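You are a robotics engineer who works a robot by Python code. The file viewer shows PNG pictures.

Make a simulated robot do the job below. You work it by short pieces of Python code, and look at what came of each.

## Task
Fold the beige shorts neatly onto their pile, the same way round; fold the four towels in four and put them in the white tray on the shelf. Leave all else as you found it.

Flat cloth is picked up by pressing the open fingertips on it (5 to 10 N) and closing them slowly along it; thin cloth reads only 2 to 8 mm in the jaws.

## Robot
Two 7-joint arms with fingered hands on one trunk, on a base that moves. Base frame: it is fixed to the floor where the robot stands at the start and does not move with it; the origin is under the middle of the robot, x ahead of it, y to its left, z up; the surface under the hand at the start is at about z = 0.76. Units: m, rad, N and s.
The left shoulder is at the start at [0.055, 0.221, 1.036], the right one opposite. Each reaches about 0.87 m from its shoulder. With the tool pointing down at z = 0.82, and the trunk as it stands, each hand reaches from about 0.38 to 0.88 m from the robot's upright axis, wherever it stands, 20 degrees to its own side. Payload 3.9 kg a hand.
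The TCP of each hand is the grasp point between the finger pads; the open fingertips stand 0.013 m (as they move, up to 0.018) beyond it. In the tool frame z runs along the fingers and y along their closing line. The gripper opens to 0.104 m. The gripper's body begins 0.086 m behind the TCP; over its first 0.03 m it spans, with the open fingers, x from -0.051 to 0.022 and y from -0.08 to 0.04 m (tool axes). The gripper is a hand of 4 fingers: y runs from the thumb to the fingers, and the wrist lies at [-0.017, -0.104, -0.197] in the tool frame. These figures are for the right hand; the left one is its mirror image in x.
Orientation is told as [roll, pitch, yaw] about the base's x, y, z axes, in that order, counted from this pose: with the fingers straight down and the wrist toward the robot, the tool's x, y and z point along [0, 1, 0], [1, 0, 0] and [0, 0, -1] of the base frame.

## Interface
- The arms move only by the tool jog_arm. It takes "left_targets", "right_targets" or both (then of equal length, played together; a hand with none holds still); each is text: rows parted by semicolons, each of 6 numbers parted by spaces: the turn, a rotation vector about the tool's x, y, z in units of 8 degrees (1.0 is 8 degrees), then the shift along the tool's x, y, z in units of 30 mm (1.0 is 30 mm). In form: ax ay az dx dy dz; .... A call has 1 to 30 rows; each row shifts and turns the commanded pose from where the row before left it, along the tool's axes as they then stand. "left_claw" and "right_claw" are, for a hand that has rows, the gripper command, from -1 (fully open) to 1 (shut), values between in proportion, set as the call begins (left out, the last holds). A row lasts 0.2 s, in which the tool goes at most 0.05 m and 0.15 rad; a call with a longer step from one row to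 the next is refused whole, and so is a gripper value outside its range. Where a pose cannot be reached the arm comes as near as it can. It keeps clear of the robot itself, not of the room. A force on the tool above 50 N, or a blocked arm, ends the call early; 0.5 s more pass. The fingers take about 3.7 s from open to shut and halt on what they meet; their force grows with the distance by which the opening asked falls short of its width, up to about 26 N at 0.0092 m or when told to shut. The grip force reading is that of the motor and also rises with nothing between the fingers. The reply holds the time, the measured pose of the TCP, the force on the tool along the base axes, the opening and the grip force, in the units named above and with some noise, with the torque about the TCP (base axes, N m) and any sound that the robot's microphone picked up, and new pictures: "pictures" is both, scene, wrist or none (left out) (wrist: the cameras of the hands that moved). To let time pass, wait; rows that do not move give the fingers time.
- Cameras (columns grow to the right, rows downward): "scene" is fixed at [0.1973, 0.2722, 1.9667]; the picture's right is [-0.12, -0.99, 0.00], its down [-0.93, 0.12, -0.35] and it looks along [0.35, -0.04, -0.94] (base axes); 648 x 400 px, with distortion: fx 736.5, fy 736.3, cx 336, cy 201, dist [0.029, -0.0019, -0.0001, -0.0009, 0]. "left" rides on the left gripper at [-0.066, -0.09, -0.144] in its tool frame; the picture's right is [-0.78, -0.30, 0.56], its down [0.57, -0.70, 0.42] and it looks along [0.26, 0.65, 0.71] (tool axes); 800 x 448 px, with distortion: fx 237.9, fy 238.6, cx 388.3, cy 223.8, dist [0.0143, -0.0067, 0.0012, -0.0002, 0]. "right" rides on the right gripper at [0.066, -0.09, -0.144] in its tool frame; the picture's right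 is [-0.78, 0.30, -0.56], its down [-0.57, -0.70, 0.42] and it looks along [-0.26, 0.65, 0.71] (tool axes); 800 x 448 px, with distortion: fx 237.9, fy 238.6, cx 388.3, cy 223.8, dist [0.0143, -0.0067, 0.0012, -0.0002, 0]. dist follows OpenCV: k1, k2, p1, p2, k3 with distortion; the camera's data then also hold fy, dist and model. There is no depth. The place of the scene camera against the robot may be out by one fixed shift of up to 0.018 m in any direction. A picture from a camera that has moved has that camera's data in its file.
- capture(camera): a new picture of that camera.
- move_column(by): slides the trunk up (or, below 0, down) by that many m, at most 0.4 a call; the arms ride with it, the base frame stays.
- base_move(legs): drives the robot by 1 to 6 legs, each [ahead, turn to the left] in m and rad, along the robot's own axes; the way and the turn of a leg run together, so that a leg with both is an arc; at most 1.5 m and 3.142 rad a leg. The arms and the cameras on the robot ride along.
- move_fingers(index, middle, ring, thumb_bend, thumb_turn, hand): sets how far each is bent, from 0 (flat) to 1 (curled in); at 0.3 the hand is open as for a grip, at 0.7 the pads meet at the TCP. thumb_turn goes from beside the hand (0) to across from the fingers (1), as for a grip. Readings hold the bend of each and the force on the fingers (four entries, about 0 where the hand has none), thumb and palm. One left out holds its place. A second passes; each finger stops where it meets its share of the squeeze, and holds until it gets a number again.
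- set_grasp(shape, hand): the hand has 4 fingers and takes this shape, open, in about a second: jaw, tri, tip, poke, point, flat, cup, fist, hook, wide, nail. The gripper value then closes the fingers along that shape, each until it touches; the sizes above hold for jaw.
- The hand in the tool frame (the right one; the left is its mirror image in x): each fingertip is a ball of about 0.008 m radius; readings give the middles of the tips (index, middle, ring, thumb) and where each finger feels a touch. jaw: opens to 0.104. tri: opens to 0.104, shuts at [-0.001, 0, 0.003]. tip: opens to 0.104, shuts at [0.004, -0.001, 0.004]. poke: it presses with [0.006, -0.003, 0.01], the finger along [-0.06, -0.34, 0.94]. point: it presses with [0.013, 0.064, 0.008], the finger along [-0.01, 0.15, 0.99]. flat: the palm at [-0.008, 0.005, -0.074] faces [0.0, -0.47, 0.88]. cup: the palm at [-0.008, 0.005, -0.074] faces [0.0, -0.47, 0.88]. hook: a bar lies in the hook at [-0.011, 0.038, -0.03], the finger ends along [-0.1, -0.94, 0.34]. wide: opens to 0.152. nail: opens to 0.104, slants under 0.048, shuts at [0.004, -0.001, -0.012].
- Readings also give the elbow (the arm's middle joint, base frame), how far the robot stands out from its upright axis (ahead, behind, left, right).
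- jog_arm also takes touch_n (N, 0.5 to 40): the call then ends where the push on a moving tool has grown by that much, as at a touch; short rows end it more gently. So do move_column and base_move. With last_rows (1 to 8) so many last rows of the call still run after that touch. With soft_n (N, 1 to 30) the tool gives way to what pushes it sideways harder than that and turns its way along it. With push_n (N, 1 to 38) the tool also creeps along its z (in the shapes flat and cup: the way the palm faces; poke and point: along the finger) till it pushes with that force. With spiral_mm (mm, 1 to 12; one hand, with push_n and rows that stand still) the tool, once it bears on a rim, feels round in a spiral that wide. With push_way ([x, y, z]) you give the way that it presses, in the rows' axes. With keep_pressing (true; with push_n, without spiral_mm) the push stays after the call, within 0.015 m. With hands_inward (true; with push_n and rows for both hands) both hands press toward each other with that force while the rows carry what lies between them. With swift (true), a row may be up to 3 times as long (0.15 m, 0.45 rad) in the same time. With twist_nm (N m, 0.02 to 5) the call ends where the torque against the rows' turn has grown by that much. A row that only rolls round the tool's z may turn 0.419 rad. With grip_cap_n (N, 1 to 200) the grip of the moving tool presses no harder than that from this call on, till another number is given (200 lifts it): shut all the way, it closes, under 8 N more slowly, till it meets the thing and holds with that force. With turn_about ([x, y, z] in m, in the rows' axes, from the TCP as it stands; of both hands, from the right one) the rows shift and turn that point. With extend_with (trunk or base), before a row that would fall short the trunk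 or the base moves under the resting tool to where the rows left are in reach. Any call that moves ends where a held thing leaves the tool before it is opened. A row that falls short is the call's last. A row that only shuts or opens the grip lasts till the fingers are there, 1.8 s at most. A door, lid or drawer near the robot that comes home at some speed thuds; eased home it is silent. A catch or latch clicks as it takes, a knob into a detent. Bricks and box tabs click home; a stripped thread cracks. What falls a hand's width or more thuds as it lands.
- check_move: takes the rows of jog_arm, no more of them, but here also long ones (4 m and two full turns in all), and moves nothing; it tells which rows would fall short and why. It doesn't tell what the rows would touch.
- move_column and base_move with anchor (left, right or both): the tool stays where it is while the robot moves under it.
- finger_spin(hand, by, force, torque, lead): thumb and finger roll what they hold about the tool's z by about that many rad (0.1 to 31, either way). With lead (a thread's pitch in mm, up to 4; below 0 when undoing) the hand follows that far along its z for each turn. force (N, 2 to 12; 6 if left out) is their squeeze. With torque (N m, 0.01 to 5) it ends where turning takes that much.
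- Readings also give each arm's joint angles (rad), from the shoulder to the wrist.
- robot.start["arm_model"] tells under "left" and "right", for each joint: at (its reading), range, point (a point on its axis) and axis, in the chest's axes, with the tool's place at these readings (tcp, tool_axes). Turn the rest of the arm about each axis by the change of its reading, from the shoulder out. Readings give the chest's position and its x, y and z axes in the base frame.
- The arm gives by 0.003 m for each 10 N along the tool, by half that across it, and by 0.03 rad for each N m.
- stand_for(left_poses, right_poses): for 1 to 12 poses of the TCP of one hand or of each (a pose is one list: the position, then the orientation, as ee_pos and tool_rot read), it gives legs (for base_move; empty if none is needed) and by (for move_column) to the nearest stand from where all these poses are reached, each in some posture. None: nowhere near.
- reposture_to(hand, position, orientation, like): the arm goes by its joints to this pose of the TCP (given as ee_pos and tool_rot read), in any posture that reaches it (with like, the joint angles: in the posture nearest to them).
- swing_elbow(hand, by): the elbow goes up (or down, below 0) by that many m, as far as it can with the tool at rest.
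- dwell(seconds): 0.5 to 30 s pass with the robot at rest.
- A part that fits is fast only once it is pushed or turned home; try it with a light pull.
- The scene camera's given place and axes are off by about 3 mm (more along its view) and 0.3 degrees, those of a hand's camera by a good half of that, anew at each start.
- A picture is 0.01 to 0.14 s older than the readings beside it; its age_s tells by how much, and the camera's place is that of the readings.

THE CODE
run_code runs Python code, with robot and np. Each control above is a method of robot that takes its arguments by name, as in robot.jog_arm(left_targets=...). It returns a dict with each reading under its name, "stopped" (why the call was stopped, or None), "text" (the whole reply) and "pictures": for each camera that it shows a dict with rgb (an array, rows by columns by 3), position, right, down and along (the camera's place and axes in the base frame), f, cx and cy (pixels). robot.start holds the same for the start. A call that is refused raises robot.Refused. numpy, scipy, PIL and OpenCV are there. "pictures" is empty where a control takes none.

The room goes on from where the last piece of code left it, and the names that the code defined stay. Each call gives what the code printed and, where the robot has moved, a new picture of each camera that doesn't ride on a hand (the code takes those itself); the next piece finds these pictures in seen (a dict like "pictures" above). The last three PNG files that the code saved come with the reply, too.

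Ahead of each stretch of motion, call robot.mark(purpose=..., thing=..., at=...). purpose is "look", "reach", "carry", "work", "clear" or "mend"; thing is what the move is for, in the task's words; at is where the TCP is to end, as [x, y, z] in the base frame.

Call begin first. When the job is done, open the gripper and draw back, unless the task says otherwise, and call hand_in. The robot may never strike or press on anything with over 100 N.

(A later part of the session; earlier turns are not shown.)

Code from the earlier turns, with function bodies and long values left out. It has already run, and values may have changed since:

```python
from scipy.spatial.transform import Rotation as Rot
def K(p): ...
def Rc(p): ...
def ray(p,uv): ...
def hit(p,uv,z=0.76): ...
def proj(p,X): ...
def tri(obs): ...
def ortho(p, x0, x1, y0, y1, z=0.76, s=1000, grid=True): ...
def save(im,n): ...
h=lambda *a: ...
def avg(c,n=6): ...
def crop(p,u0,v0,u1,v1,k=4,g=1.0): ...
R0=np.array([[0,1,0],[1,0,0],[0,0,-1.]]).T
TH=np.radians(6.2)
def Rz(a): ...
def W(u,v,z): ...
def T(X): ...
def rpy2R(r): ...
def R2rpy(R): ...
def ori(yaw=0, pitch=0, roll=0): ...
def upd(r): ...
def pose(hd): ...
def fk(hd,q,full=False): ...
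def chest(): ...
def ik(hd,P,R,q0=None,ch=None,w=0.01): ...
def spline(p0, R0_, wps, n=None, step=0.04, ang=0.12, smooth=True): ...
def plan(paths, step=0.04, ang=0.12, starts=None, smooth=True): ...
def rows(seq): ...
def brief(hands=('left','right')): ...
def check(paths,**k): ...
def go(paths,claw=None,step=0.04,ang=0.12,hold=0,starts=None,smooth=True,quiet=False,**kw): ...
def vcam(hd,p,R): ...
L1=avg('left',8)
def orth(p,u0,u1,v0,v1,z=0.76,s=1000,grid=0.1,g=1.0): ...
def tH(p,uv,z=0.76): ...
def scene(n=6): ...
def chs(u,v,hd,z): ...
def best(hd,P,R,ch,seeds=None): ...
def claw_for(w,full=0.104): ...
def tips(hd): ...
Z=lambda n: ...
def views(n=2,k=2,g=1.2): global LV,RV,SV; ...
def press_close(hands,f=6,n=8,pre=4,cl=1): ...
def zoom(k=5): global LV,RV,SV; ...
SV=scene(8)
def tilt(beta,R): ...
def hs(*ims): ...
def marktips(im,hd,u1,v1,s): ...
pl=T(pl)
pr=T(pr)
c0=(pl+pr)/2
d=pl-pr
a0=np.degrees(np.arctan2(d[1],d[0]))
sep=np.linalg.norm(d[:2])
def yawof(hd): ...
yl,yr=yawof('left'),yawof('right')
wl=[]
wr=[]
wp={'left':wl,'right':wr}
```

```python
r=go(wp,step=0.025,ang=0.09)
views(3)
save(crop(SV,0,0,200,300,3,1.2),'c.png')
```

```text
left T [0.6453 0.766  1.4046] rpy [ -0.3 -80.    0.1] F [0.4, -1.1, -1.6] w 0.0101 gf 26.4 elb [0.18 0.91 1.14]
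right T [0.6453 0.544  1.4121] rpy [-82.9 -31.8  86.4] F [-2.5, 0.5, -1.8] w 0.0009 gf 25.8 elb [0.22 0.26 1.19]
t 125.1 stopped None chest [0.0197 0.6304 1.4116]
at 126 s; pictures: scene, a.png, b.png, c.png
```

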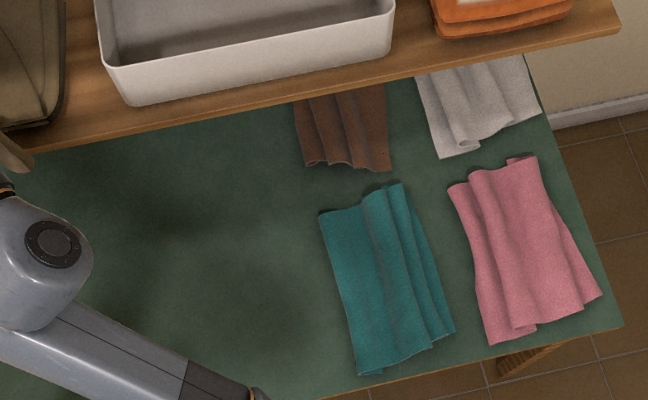

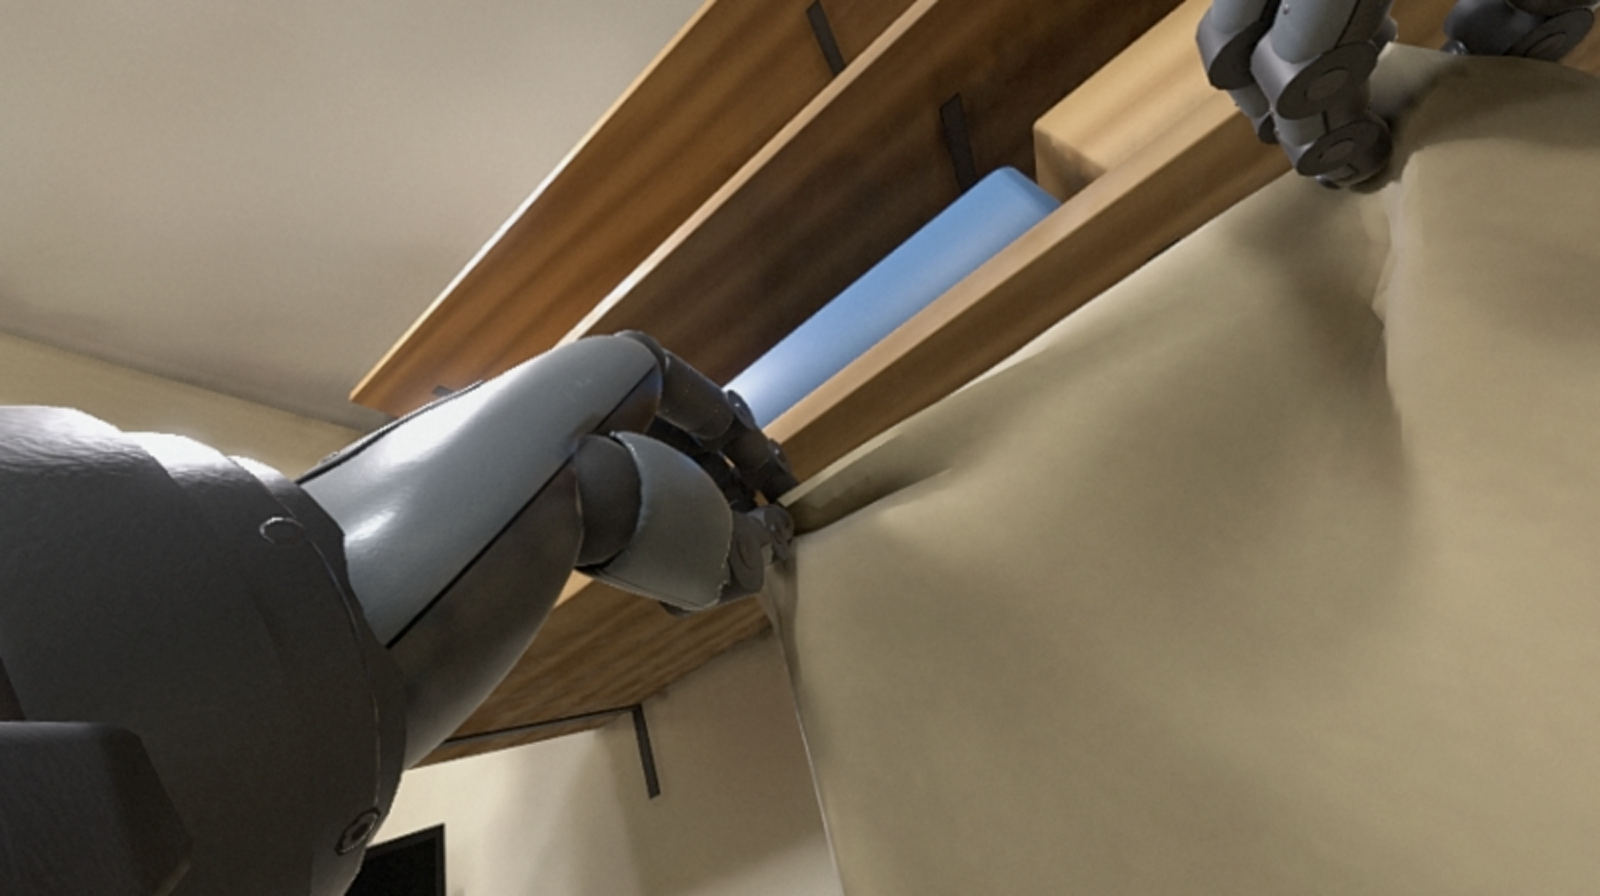

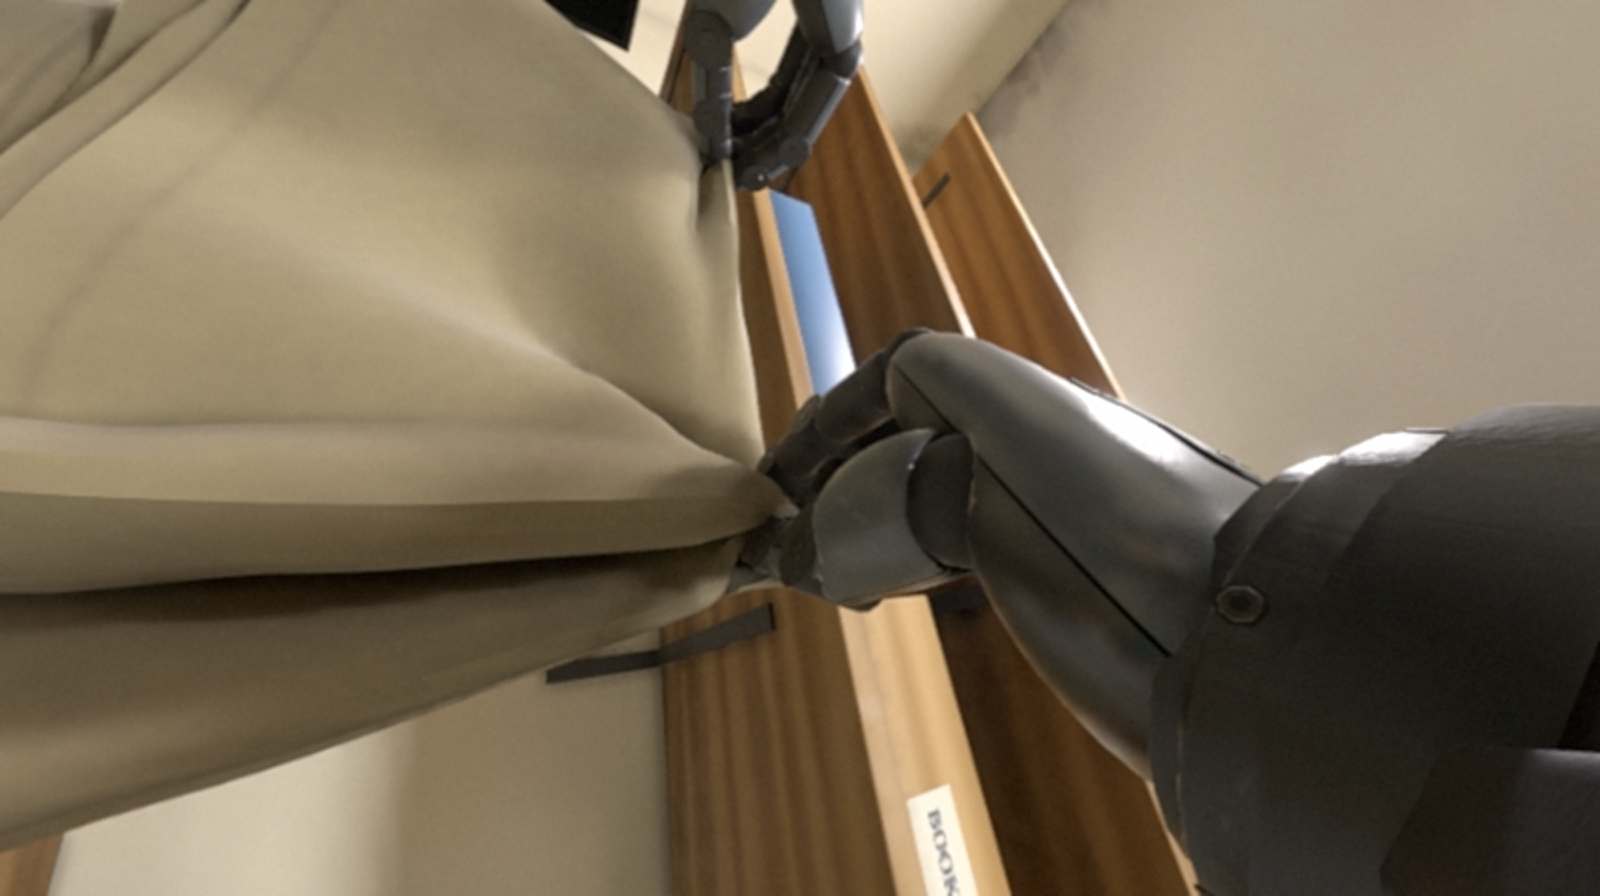

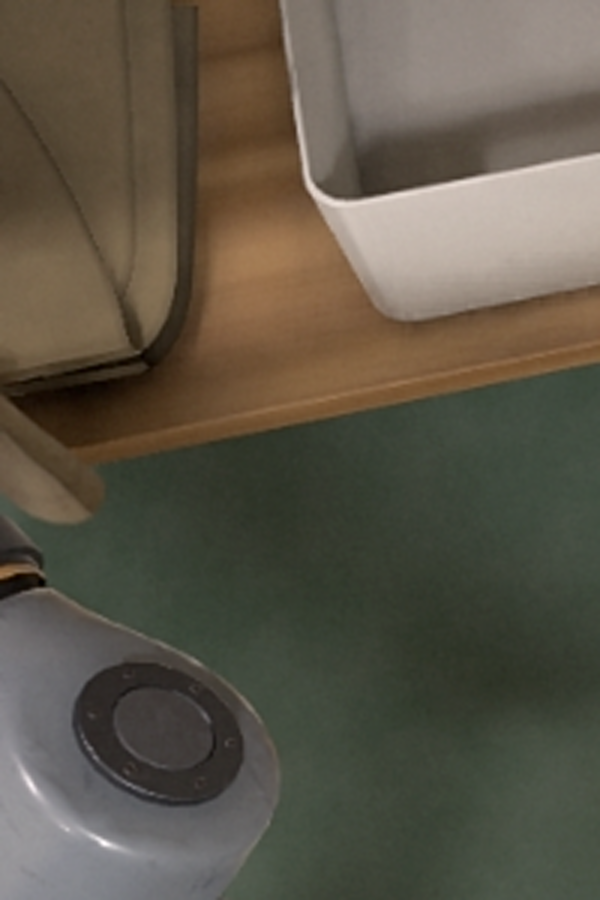

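```python
print('hem corner',[tH(SV,(30,168),z).round(3) for z in (1.2,1.24)])
wp={'left':[(W(0.70,0.771,1.42),tilt(84,ori(0)))],'right':[(W(0.70,0.551,1.419),tilt(96,ori(58)))]}
r=go(wp,step=0.02,ang=0.07)
r=upd(robot.base_move(legs=[[0.10,0.0]]));brief()
wp={'left':[(W(0.982,0.771,1.42),tilt(84,ori(0)))],'right':[(W(0.982,0.551,1.419),tilt(96,ori(58)))]}
r=check(wp,step=0.02)
views(2)
save(crop(SV,0,0,200,300,3,1.2),'c.png')
```

```text
hem corner [array([0.64 , 0.513, 1.2  ]), array([0.619, 0.5  , 1.24 ])]
left T [0.6989 0.7712 1.4204] rpy [ -0.3 -83.7   0.7] F [0.3, -0.8, -1.7] w 0.0101 gf 25.8 elb [0.23 0.91 1.16]
right T [0.6997 0.5512 1.4187] rpy [-97.  -31.7  93.8] F [-2.8, -0.1, -1.4] w 0.0009 gf 25.6 elb [0.24 0.32 1.18]
t 128.6 stopped None chest [0.0196 0.6302 1.4116]
left T [0.807  0.7719 1.4166] rpy [ -0.2 -83.5   0.5] F [0.9, -0.9, -1.9] w 0.0101 gf 26.0 elb [0.33 0.91 1.16]
right T [0.8081 0.5518 1.415 ] rpy [-96.6 -31.7  93.6] F [-3.0, -0.1, -1.6] w 0.0009 gf 25.9 elb [0.35 0.32 1.18]
t 130.4 stopped None chest [0.1276 0.6309 1.4114]
9 rows: every row is in reach
left fingertips at the last pose, as now bent (base frame): [[0.892, 0.865, 1.442], [0.891, 0.884, 1.44], [0.885, 0.903, 1.437], [0.884, 0.872, 1.431]]
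right fingertips at the last pose, as now bent (base frame): [[0.912, 0.671, 1.425], [0.913, 0.659, 1.44], [0.909, 0.644, 1.452], [0.912, 0.653, 1.423]]
at 131 s; pictures: scene, a.png, b.png, c.png
```

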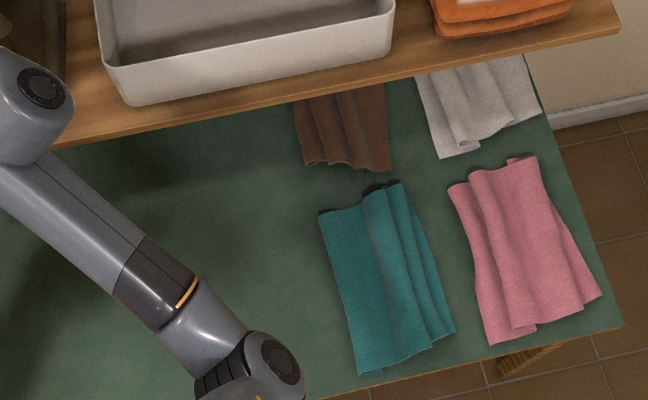

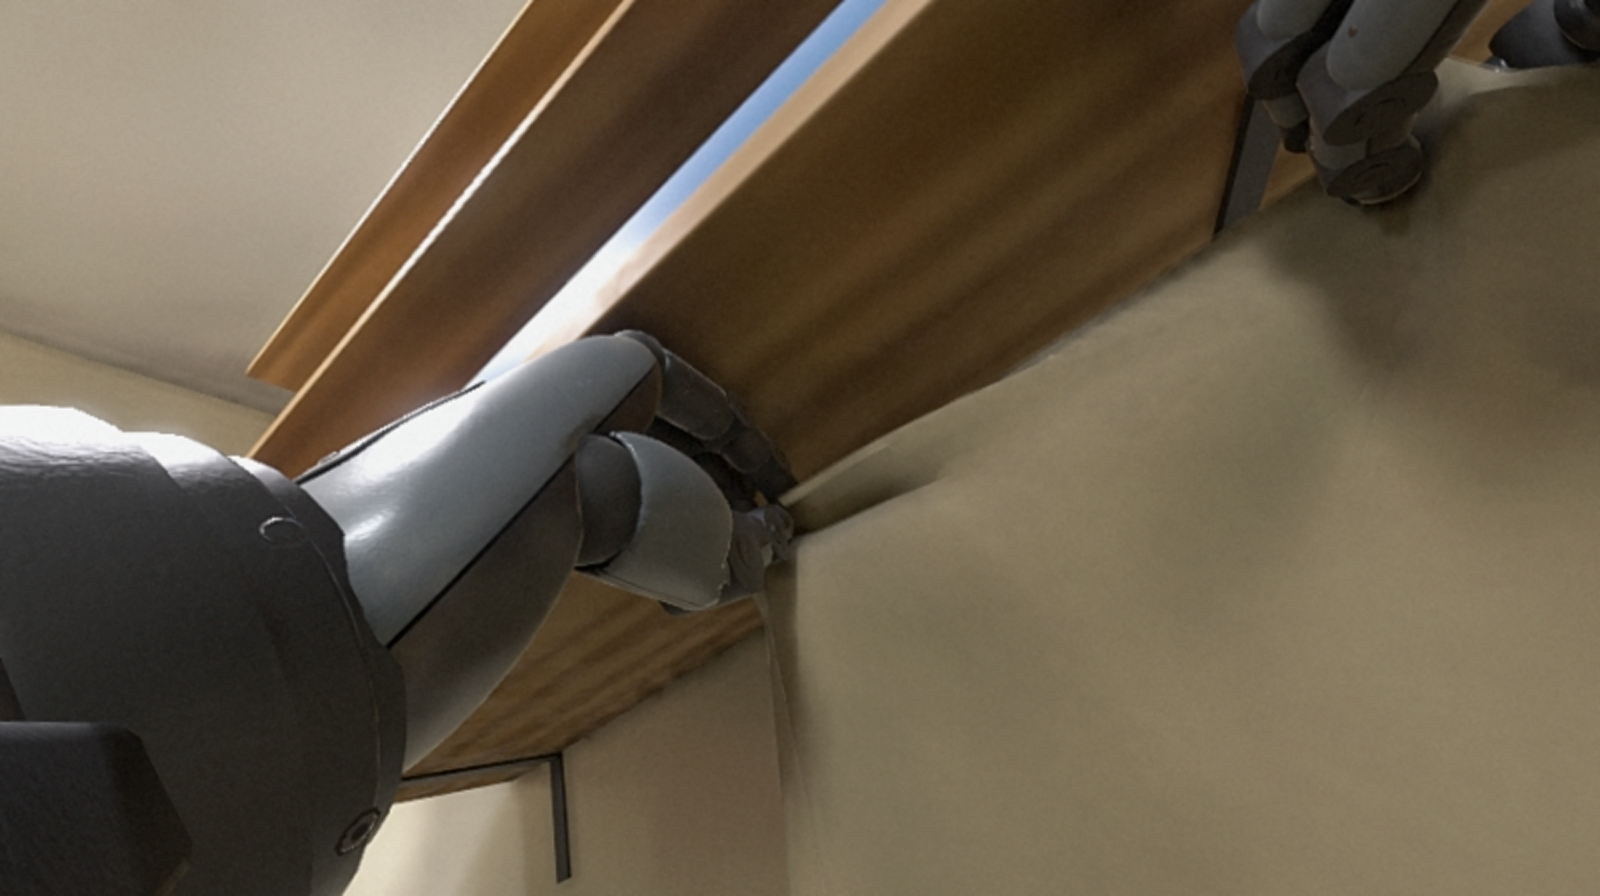

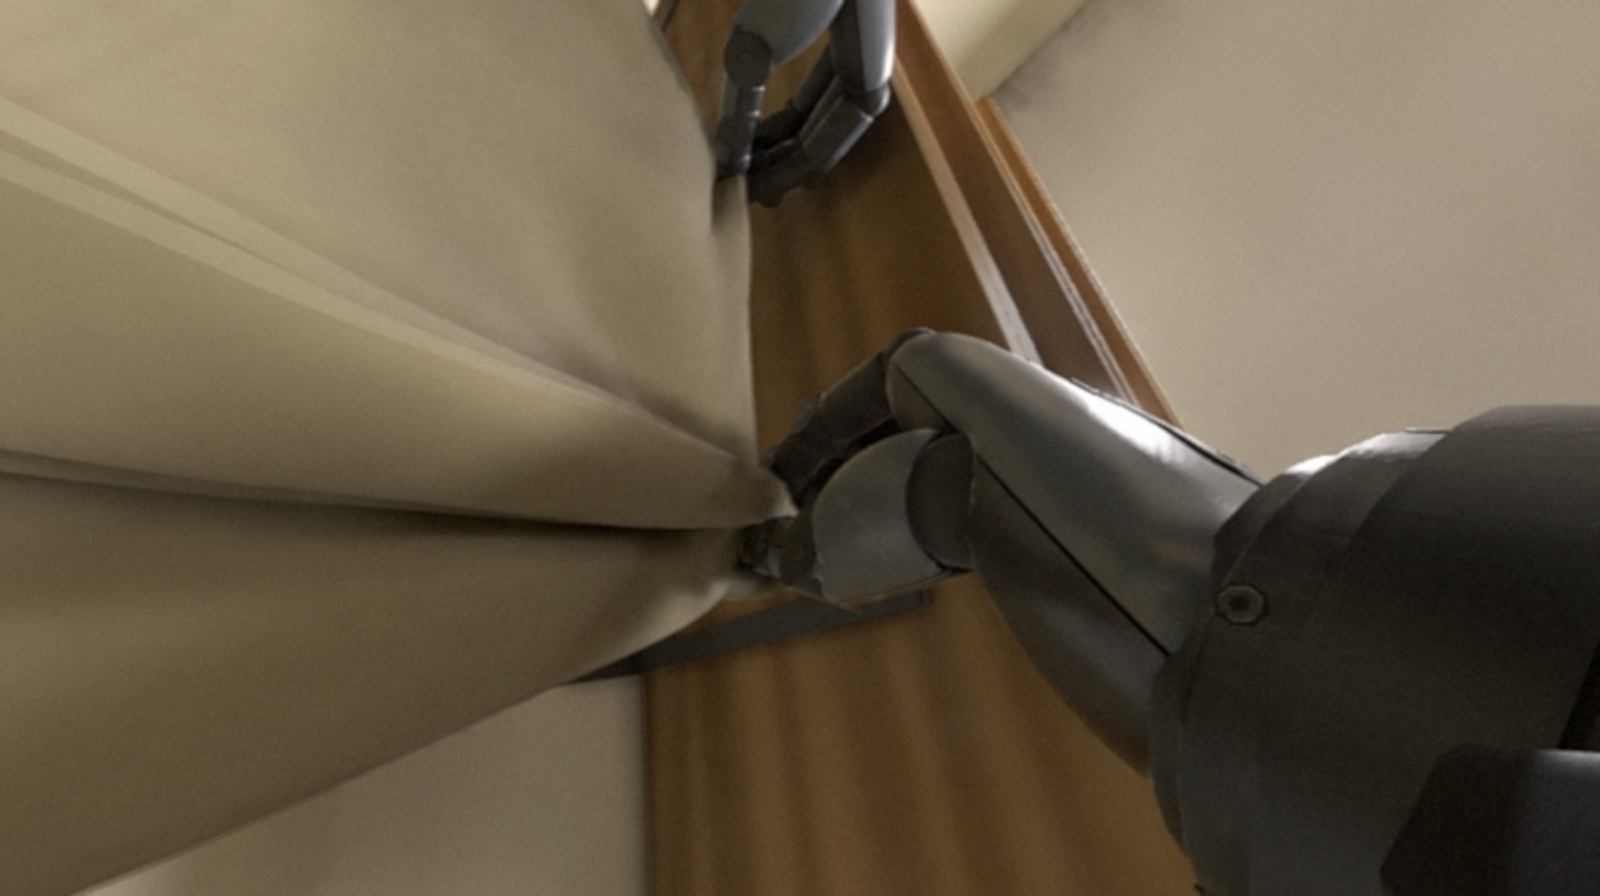

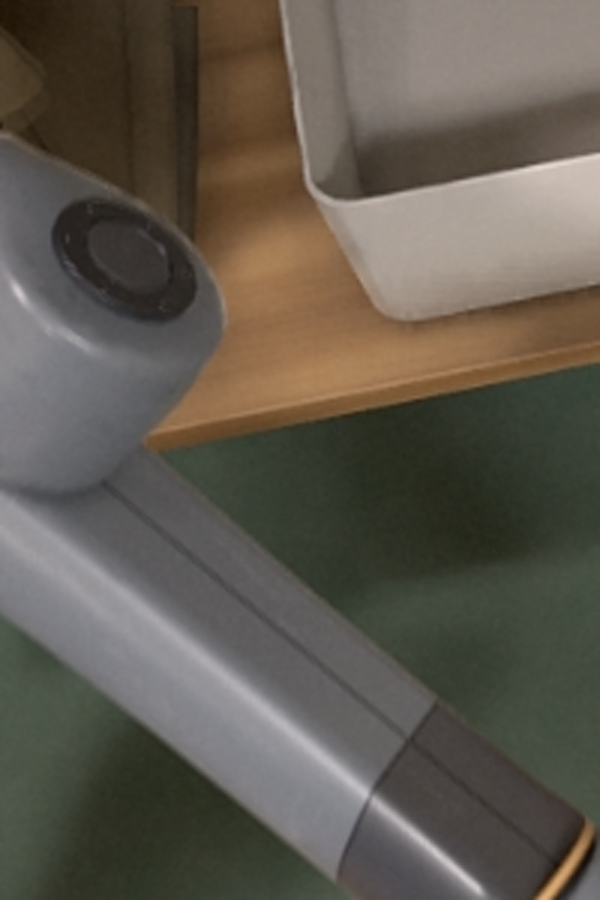

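```python
r=go(wp,step=0.018,hold=3)
def pair(u,z,bl,br,dv=0): return (W(u+0.003,0.771+dv,z),tilt(bl,ori(0))),(W(u,0.551+dv,z),tilt(br,ori(58)))
seq=[pair(0.955,1.395,82,92),pair(0.90,1.335,76,82),pair(0.83,1.255,66,68),pair(0.785,1.20,58,58)]
wp={'left':[s[0] for s in seq],'right':[s[1] for s in seq]}
if not r['stopped']:
    r=check(wp,step=0.02,ang=0.06)
    if 'every row' in r['text']:
        r=go(wp,step=0.02,ang=0.06)
views(3)
save(crop(SV,0,0,200,300,3,1.2),'c.png')
```

```text
left T [0.9759 0.7712 1.4239] rpy [  0.  -84.    0.3] F [0.3, -0.3, -1.6] w 0.0101 gf 25.8 elb [0.46 0.92 1.29]
right T [0.975  0.5509 1.4231] rpy [-97.  -31.6  93.8] F [-2.7, -0.9, -1.7] w 0.0009 gf 26.5 elb [0.46 0.37 1.27]
t 137.1 stopped None chest [0.1208 0.6308 1.4114]
!! left short by 0.0072
!! right short by 0.0081
15 rows: every row is in reach
left fingertips at the last pose, as now bent (base frame): [[0.714, 0.846, 1.214], [0.712, 0.865, 1.211], [0.705, 0.885, 1.211], [0.702, 0.853, 1.206]]
right fingertips at the last pose, as now bent (base frame): [[0.724, 0.652, 1.198], [0.734, 0.641, 1.21], [0.739, 0.626, 1.223], [0.723, 0.634, 1.197]]
left T [0.7895 0.7724 1.2   ] rpy [ -0.2 -58.1  -0. ] F [0.3, 0.0, -0.6] w 0.0104 gf 26.5 elb [0.26 0.91 1.13]
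right T [0.7859 0.5524 1.1993] rpy [-53.9 -27.   71.8] F [-1.0, -0.2, -0.7] w 0.0009 gf 25.5 elb [0.32 0.26 1.19]
t 141.6 stopped None chest [0.1204 0.6308 1.4111]
at 142 s; pictures: scene, a.png, b.png, c.png
```

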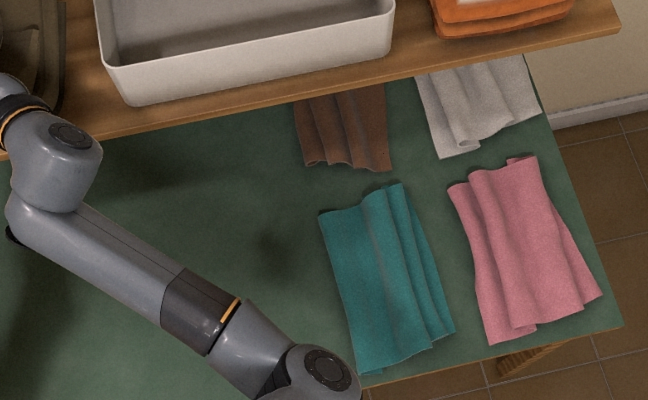

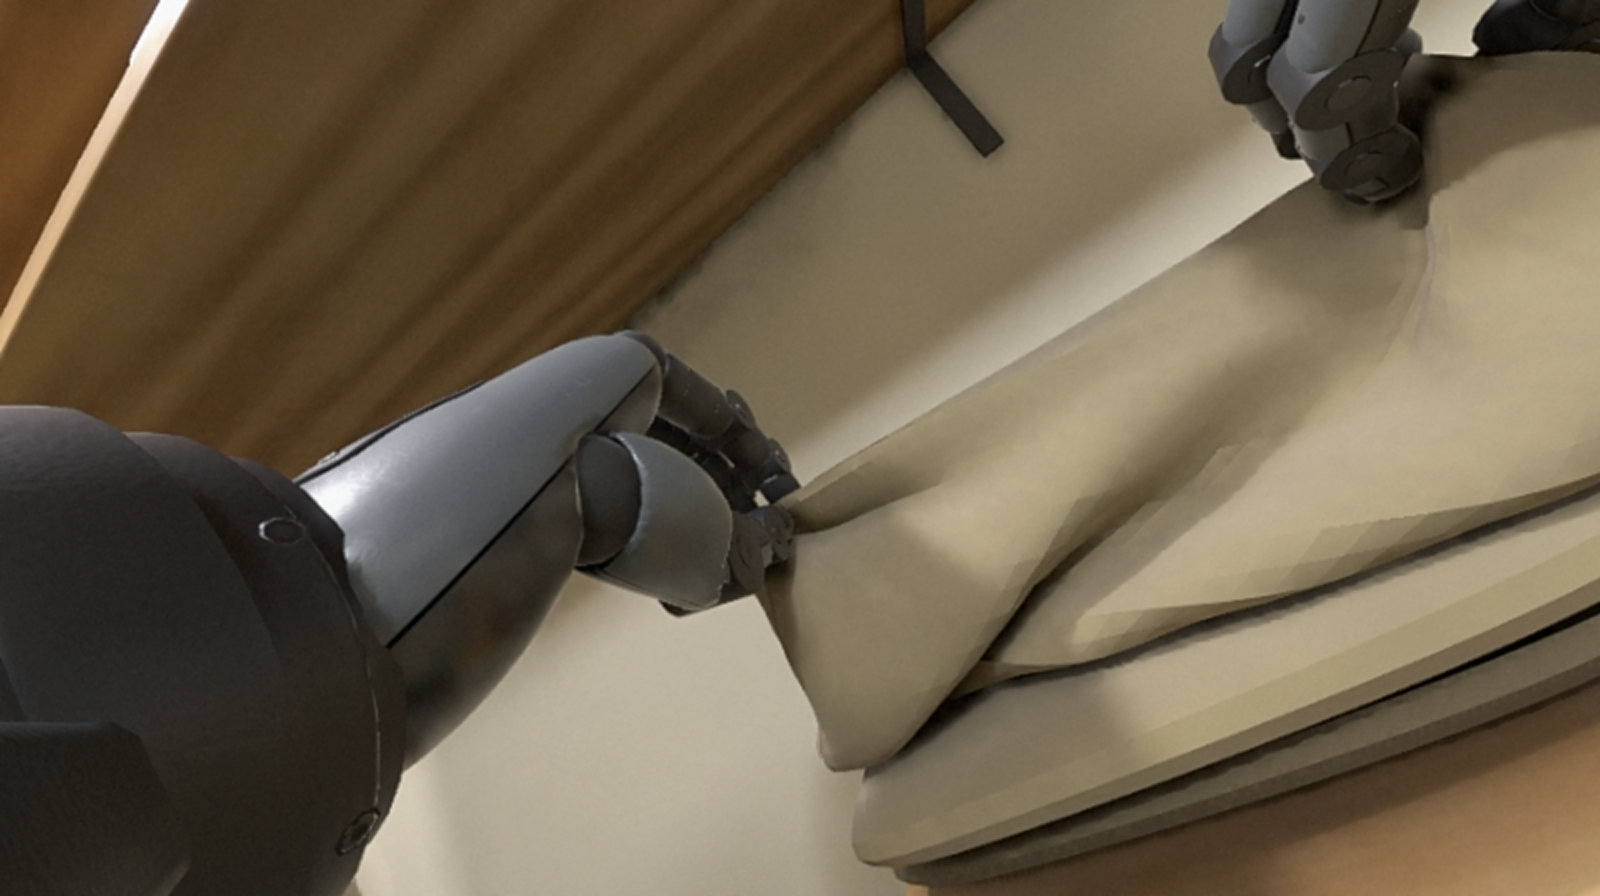

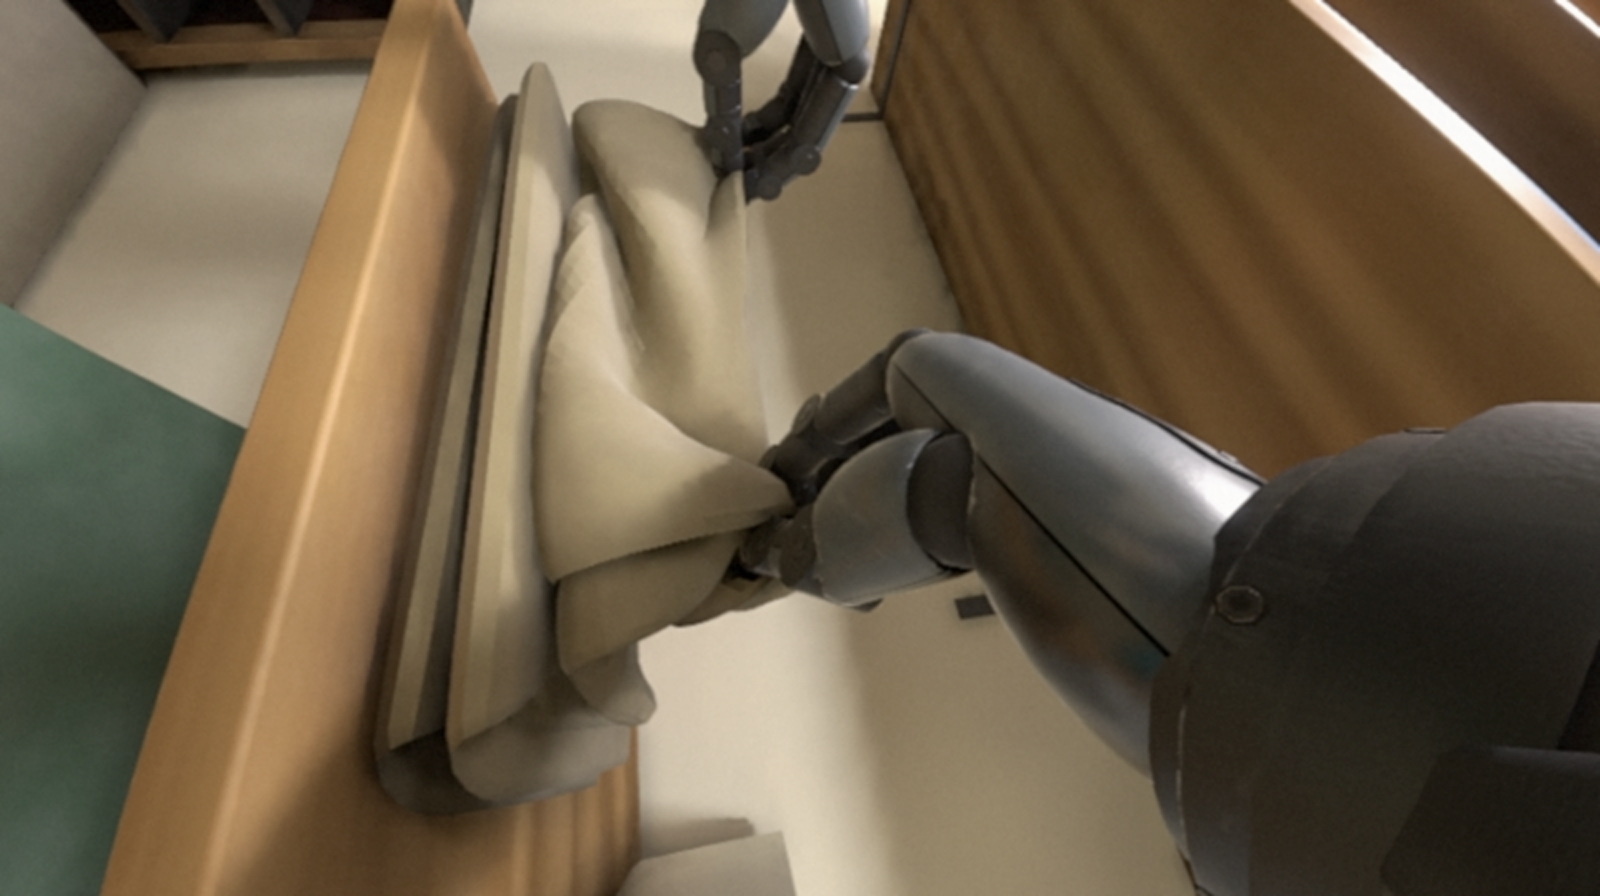

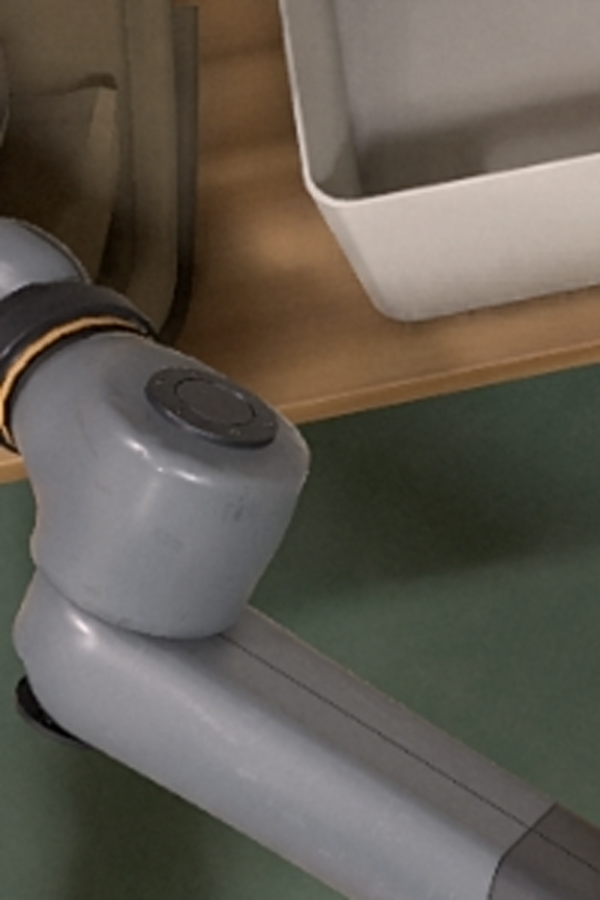

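```python
LV=avg('left',8);RV=avg('right',8);SV=scene(8)
X,e=tri([(SV,(37,28)),(RV,h(648,712))]);print('hem corner',T(X),e)
X,e=tri([(LV,h(985,660)),(RV,h(585,198))]);print('wrinkle tip',T(X),e)
X,e=tri([(LV,h(850,770)),(RV,h(580,105))]);print('left bulge',T(X),e)
X,e=tri([(LV,h(862,858)),(RV,h(538,64))]);print('pile front-left',T(X),e)
print('pile right corner',T(tri([(RV,h(450,750)),(L1,h(1370,487))])[0]))
save(crop(RV,170,20,420,420,3,1.3),'a.png')
save(crop(SV,0,0,100,120,9,1.6),'b.png')
```

```text
hem corner [0.8703 0.5043 1.1361] [0.0029213526633191903, 0.00292135266331922]
wrinkle tip [0.7763 0.733  1.1361] [0.0017089192208582583, 0.0017089192208587858]
left bulge [0.76   0.7815 1.1358] [0.0011423395517041889, 0.0011423395517044218]
pile front-left [0.7425 0.7825 1.1232] [0.00018750345206500815, 0.00018750345206520683]
pile right corner [0.7441 0.5097 1.1153]
at 142 s; pictures: a.png, b.png
```

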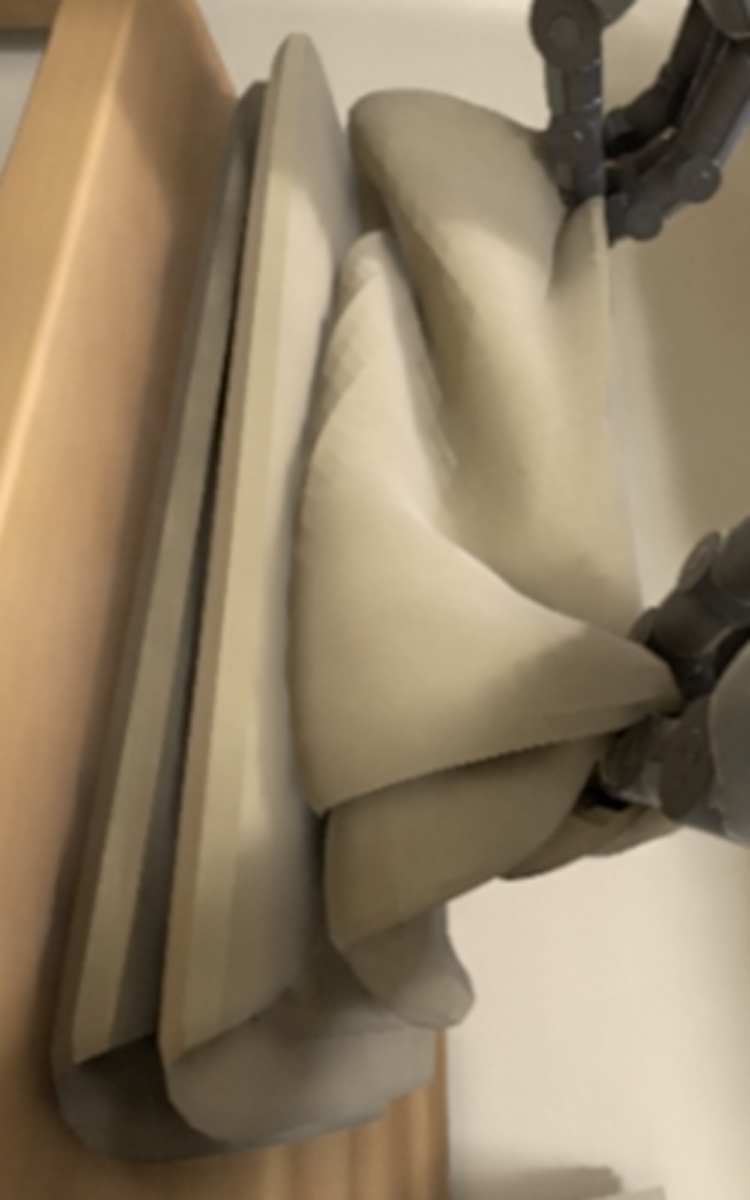

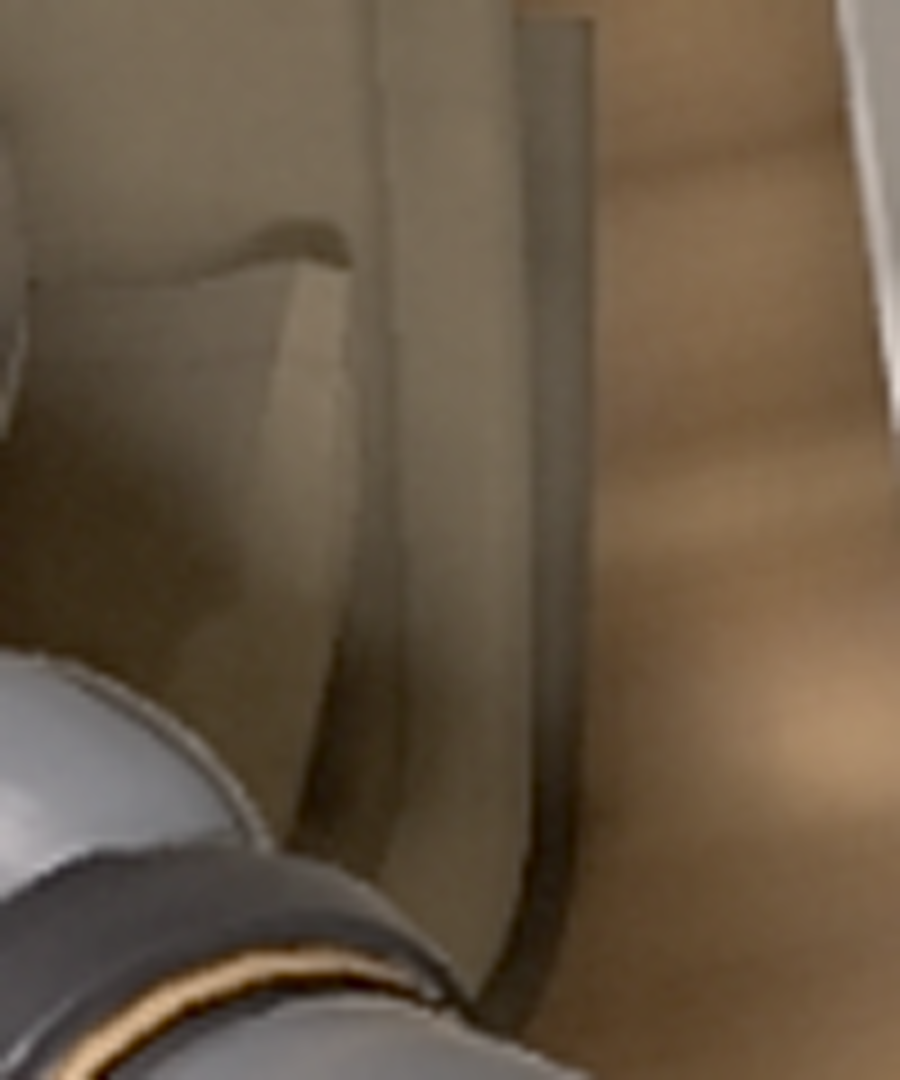

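```python
robot.mark(purpose='mend',thing='beige shorts',at=W(0.79,0.771,1.20).tolist())
seq=[pair(0.835,1.27,68,72),pair(0.91,1.365,80,90),pair(0.965,1.415,85,97),pair(0.997,1.418,85,97)]
wp={'left':[s[0] for s in seq],'right':[s[1] for s in seq]}
r=check(wp,step=0.025,ang=0.08)
if 'every row' in r['text']:
    r=go(wp,step=0.025,ang=0.08,hold=2)
    seq=[pair(0.985,1.385,86,98),pair(0.962,1.335,86,98),pair(0.935,1.305,84,94)]
    wp={'left':[s[0] for s in seq],'right':[s[1] for s in seq]}
    if not r['stopped']: r=go(wp,step=0.018,ang=0.06)
views(3)
save(crop(SV,0,0,200,300,3,1.2),'c.png')
```

```text
13 rows: every row is in reach
left fingertips at the last pose, as now bent (base frame): [[0.915, 0.866, 1.436], [0.914, 0.885, 1.434], [0.908, 0.904, 1.431], [0.908, 0.873, 1.425]]
right fingertips at the last pose, as now bent (base frame): [[0.934, 0.673, 1.42], [0.934, 0.661, 1.435], [0.93, 0.645, 1.447], [0.934, 0.655, 1.418]]
left T [0.9991 0.7698 1.419 ] rpy [  0.9 -84.9  -1. ] F [0.5, -0.1, -1.2] w 0.0101 gf 26.2 elb [0.47 0.91 1.32]
right T [0.9965 0.551  1.4184] rpy [-98.  -31.7  94.2] F [-2.7, -0.8, -1.8] w 0.0009 gf 25.9 elb [0.47 0.39 1.29]
t 145.8 stopped None chest [0.121  0.6308 1.4111]
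left T [0.9377 0.771  1.3052] rpy [ -1.4 -84.4   1.3] F [0.2, -0.1, -0.8] w 0.0101 gf 26.1 elb [0.42 0.93 1.24]
right T [0.9354 0.5509 1.305 ] rpy [-94.9 -31.9  92.6] F [-2.2, -0.6, -1.3] w 0.0009 gf 25.8 elb [0.4  0.38 1.21]
t 148.0 stopped None chest [0.1212 0.6308 1.411 ]
at 149 s; pictures: scene, a.png, b.png, c.png
```

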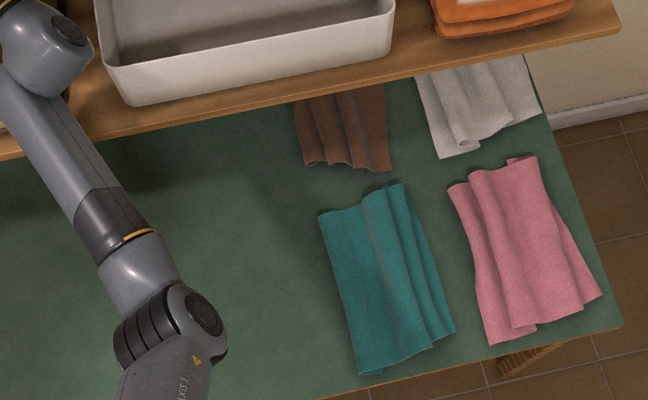

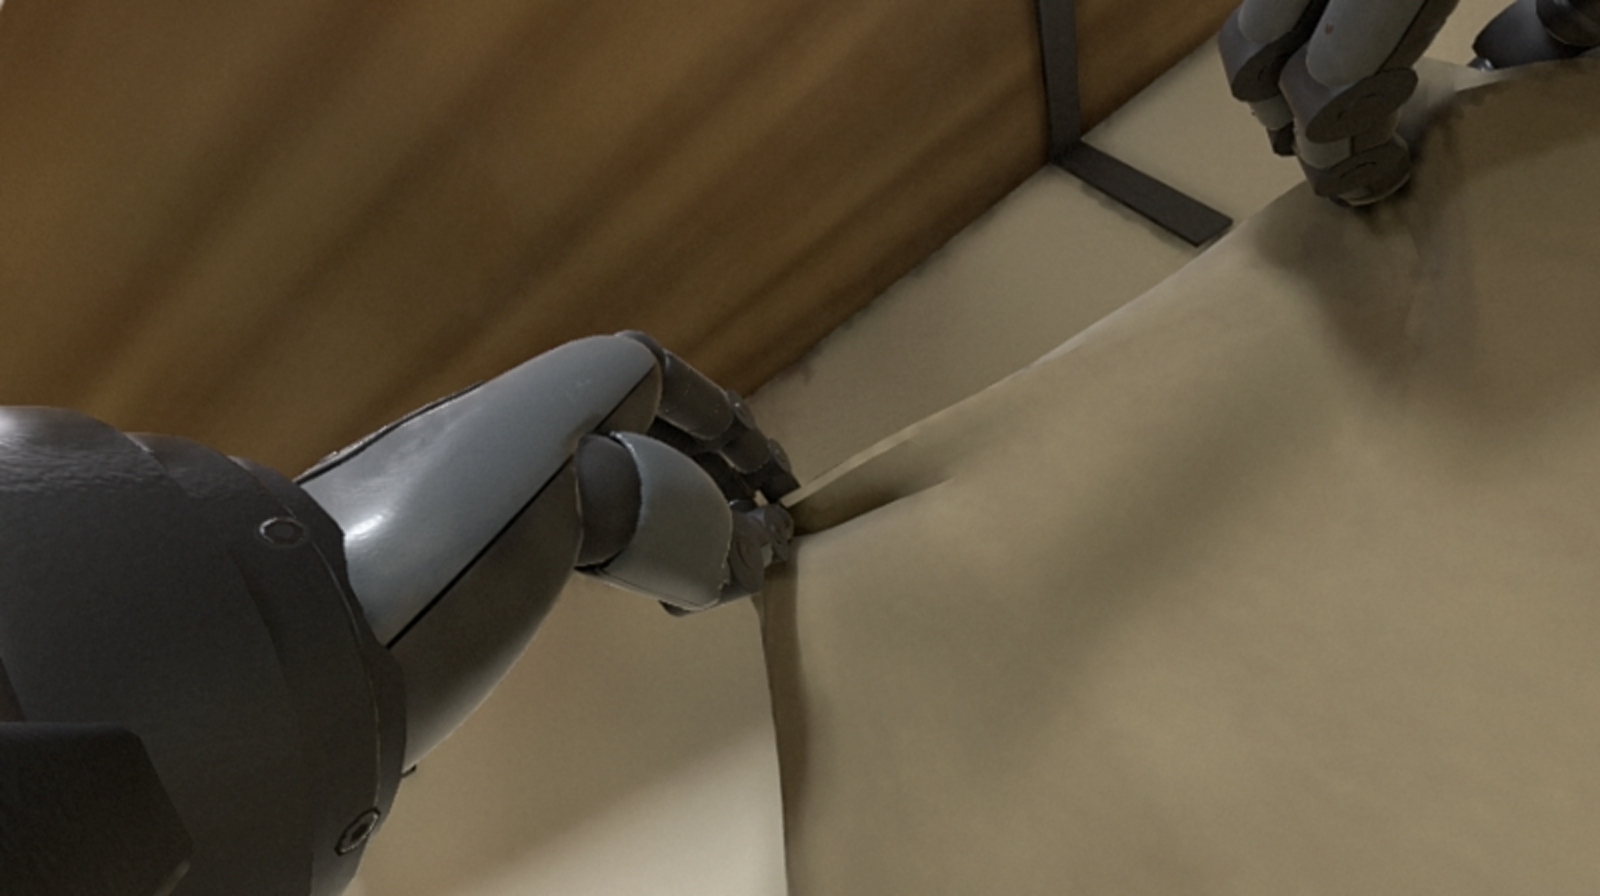

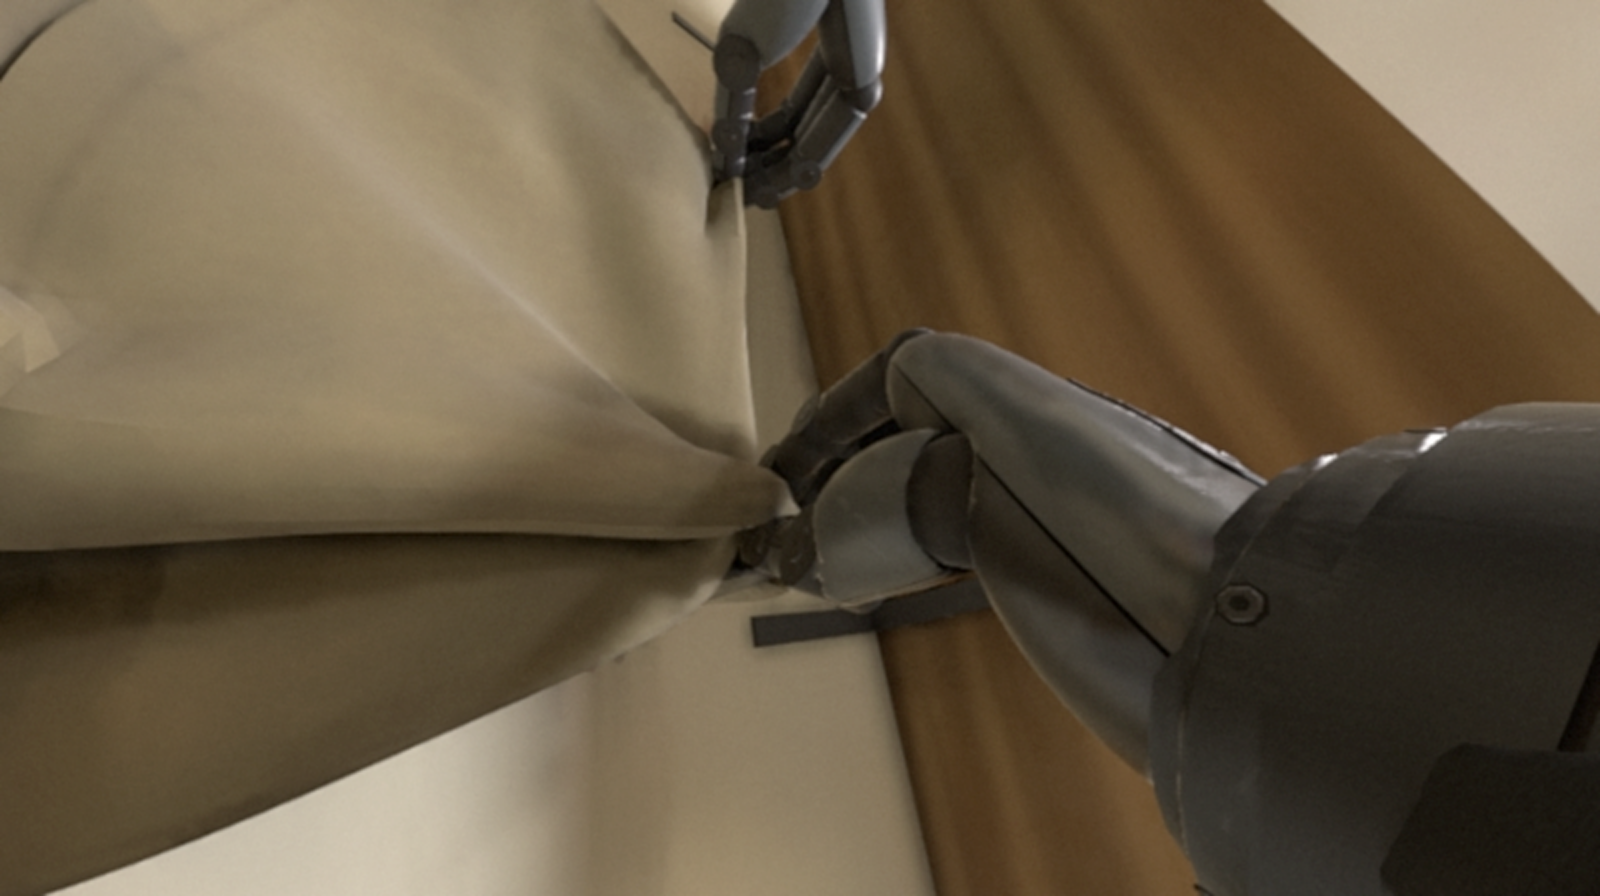

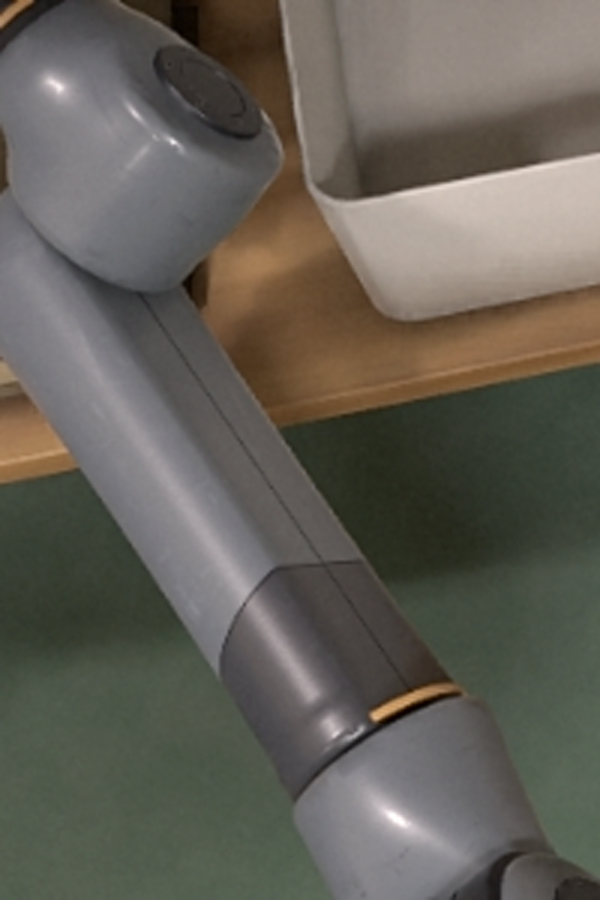

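```python
robot.mark(purpose='carry',thing='beige shorts',at=W(0.765,0.771,1.185).tolist())
seq=[pair(0.885,1.282,74,80),pair(0.82,1.235,62,62),pair(0.765,1.185,54,54)]
wp={'left':[s[0] for s in seq],'right':[s[1] for s in seq]}
r=go(wp,step=0.018,ang=0.06)
views(4)
save(crop(SV,0,0,150,200,5,1.4),'c.png')
```

```text
left T [0.768  0.7712 1.185 ] rpy [  0.6 -53.8  -0.5] F [0.2, 0.1, -0.5] w 0.0104 gf 25.7 elb [0.24 0.92 1.13]
right T [0.766  0.5516 1.1842] rpy [-49.5 -25.2  69.8] F [-0.3, -0.2, -0.5] w 0.0009 gf 25.6 elb [0.31 0.25 1.19]
t 153.0 stopped None chest [0.1207 0.6309 1.4114]
at 153 s; pictures: scene, a.png, b.png, c.png
```

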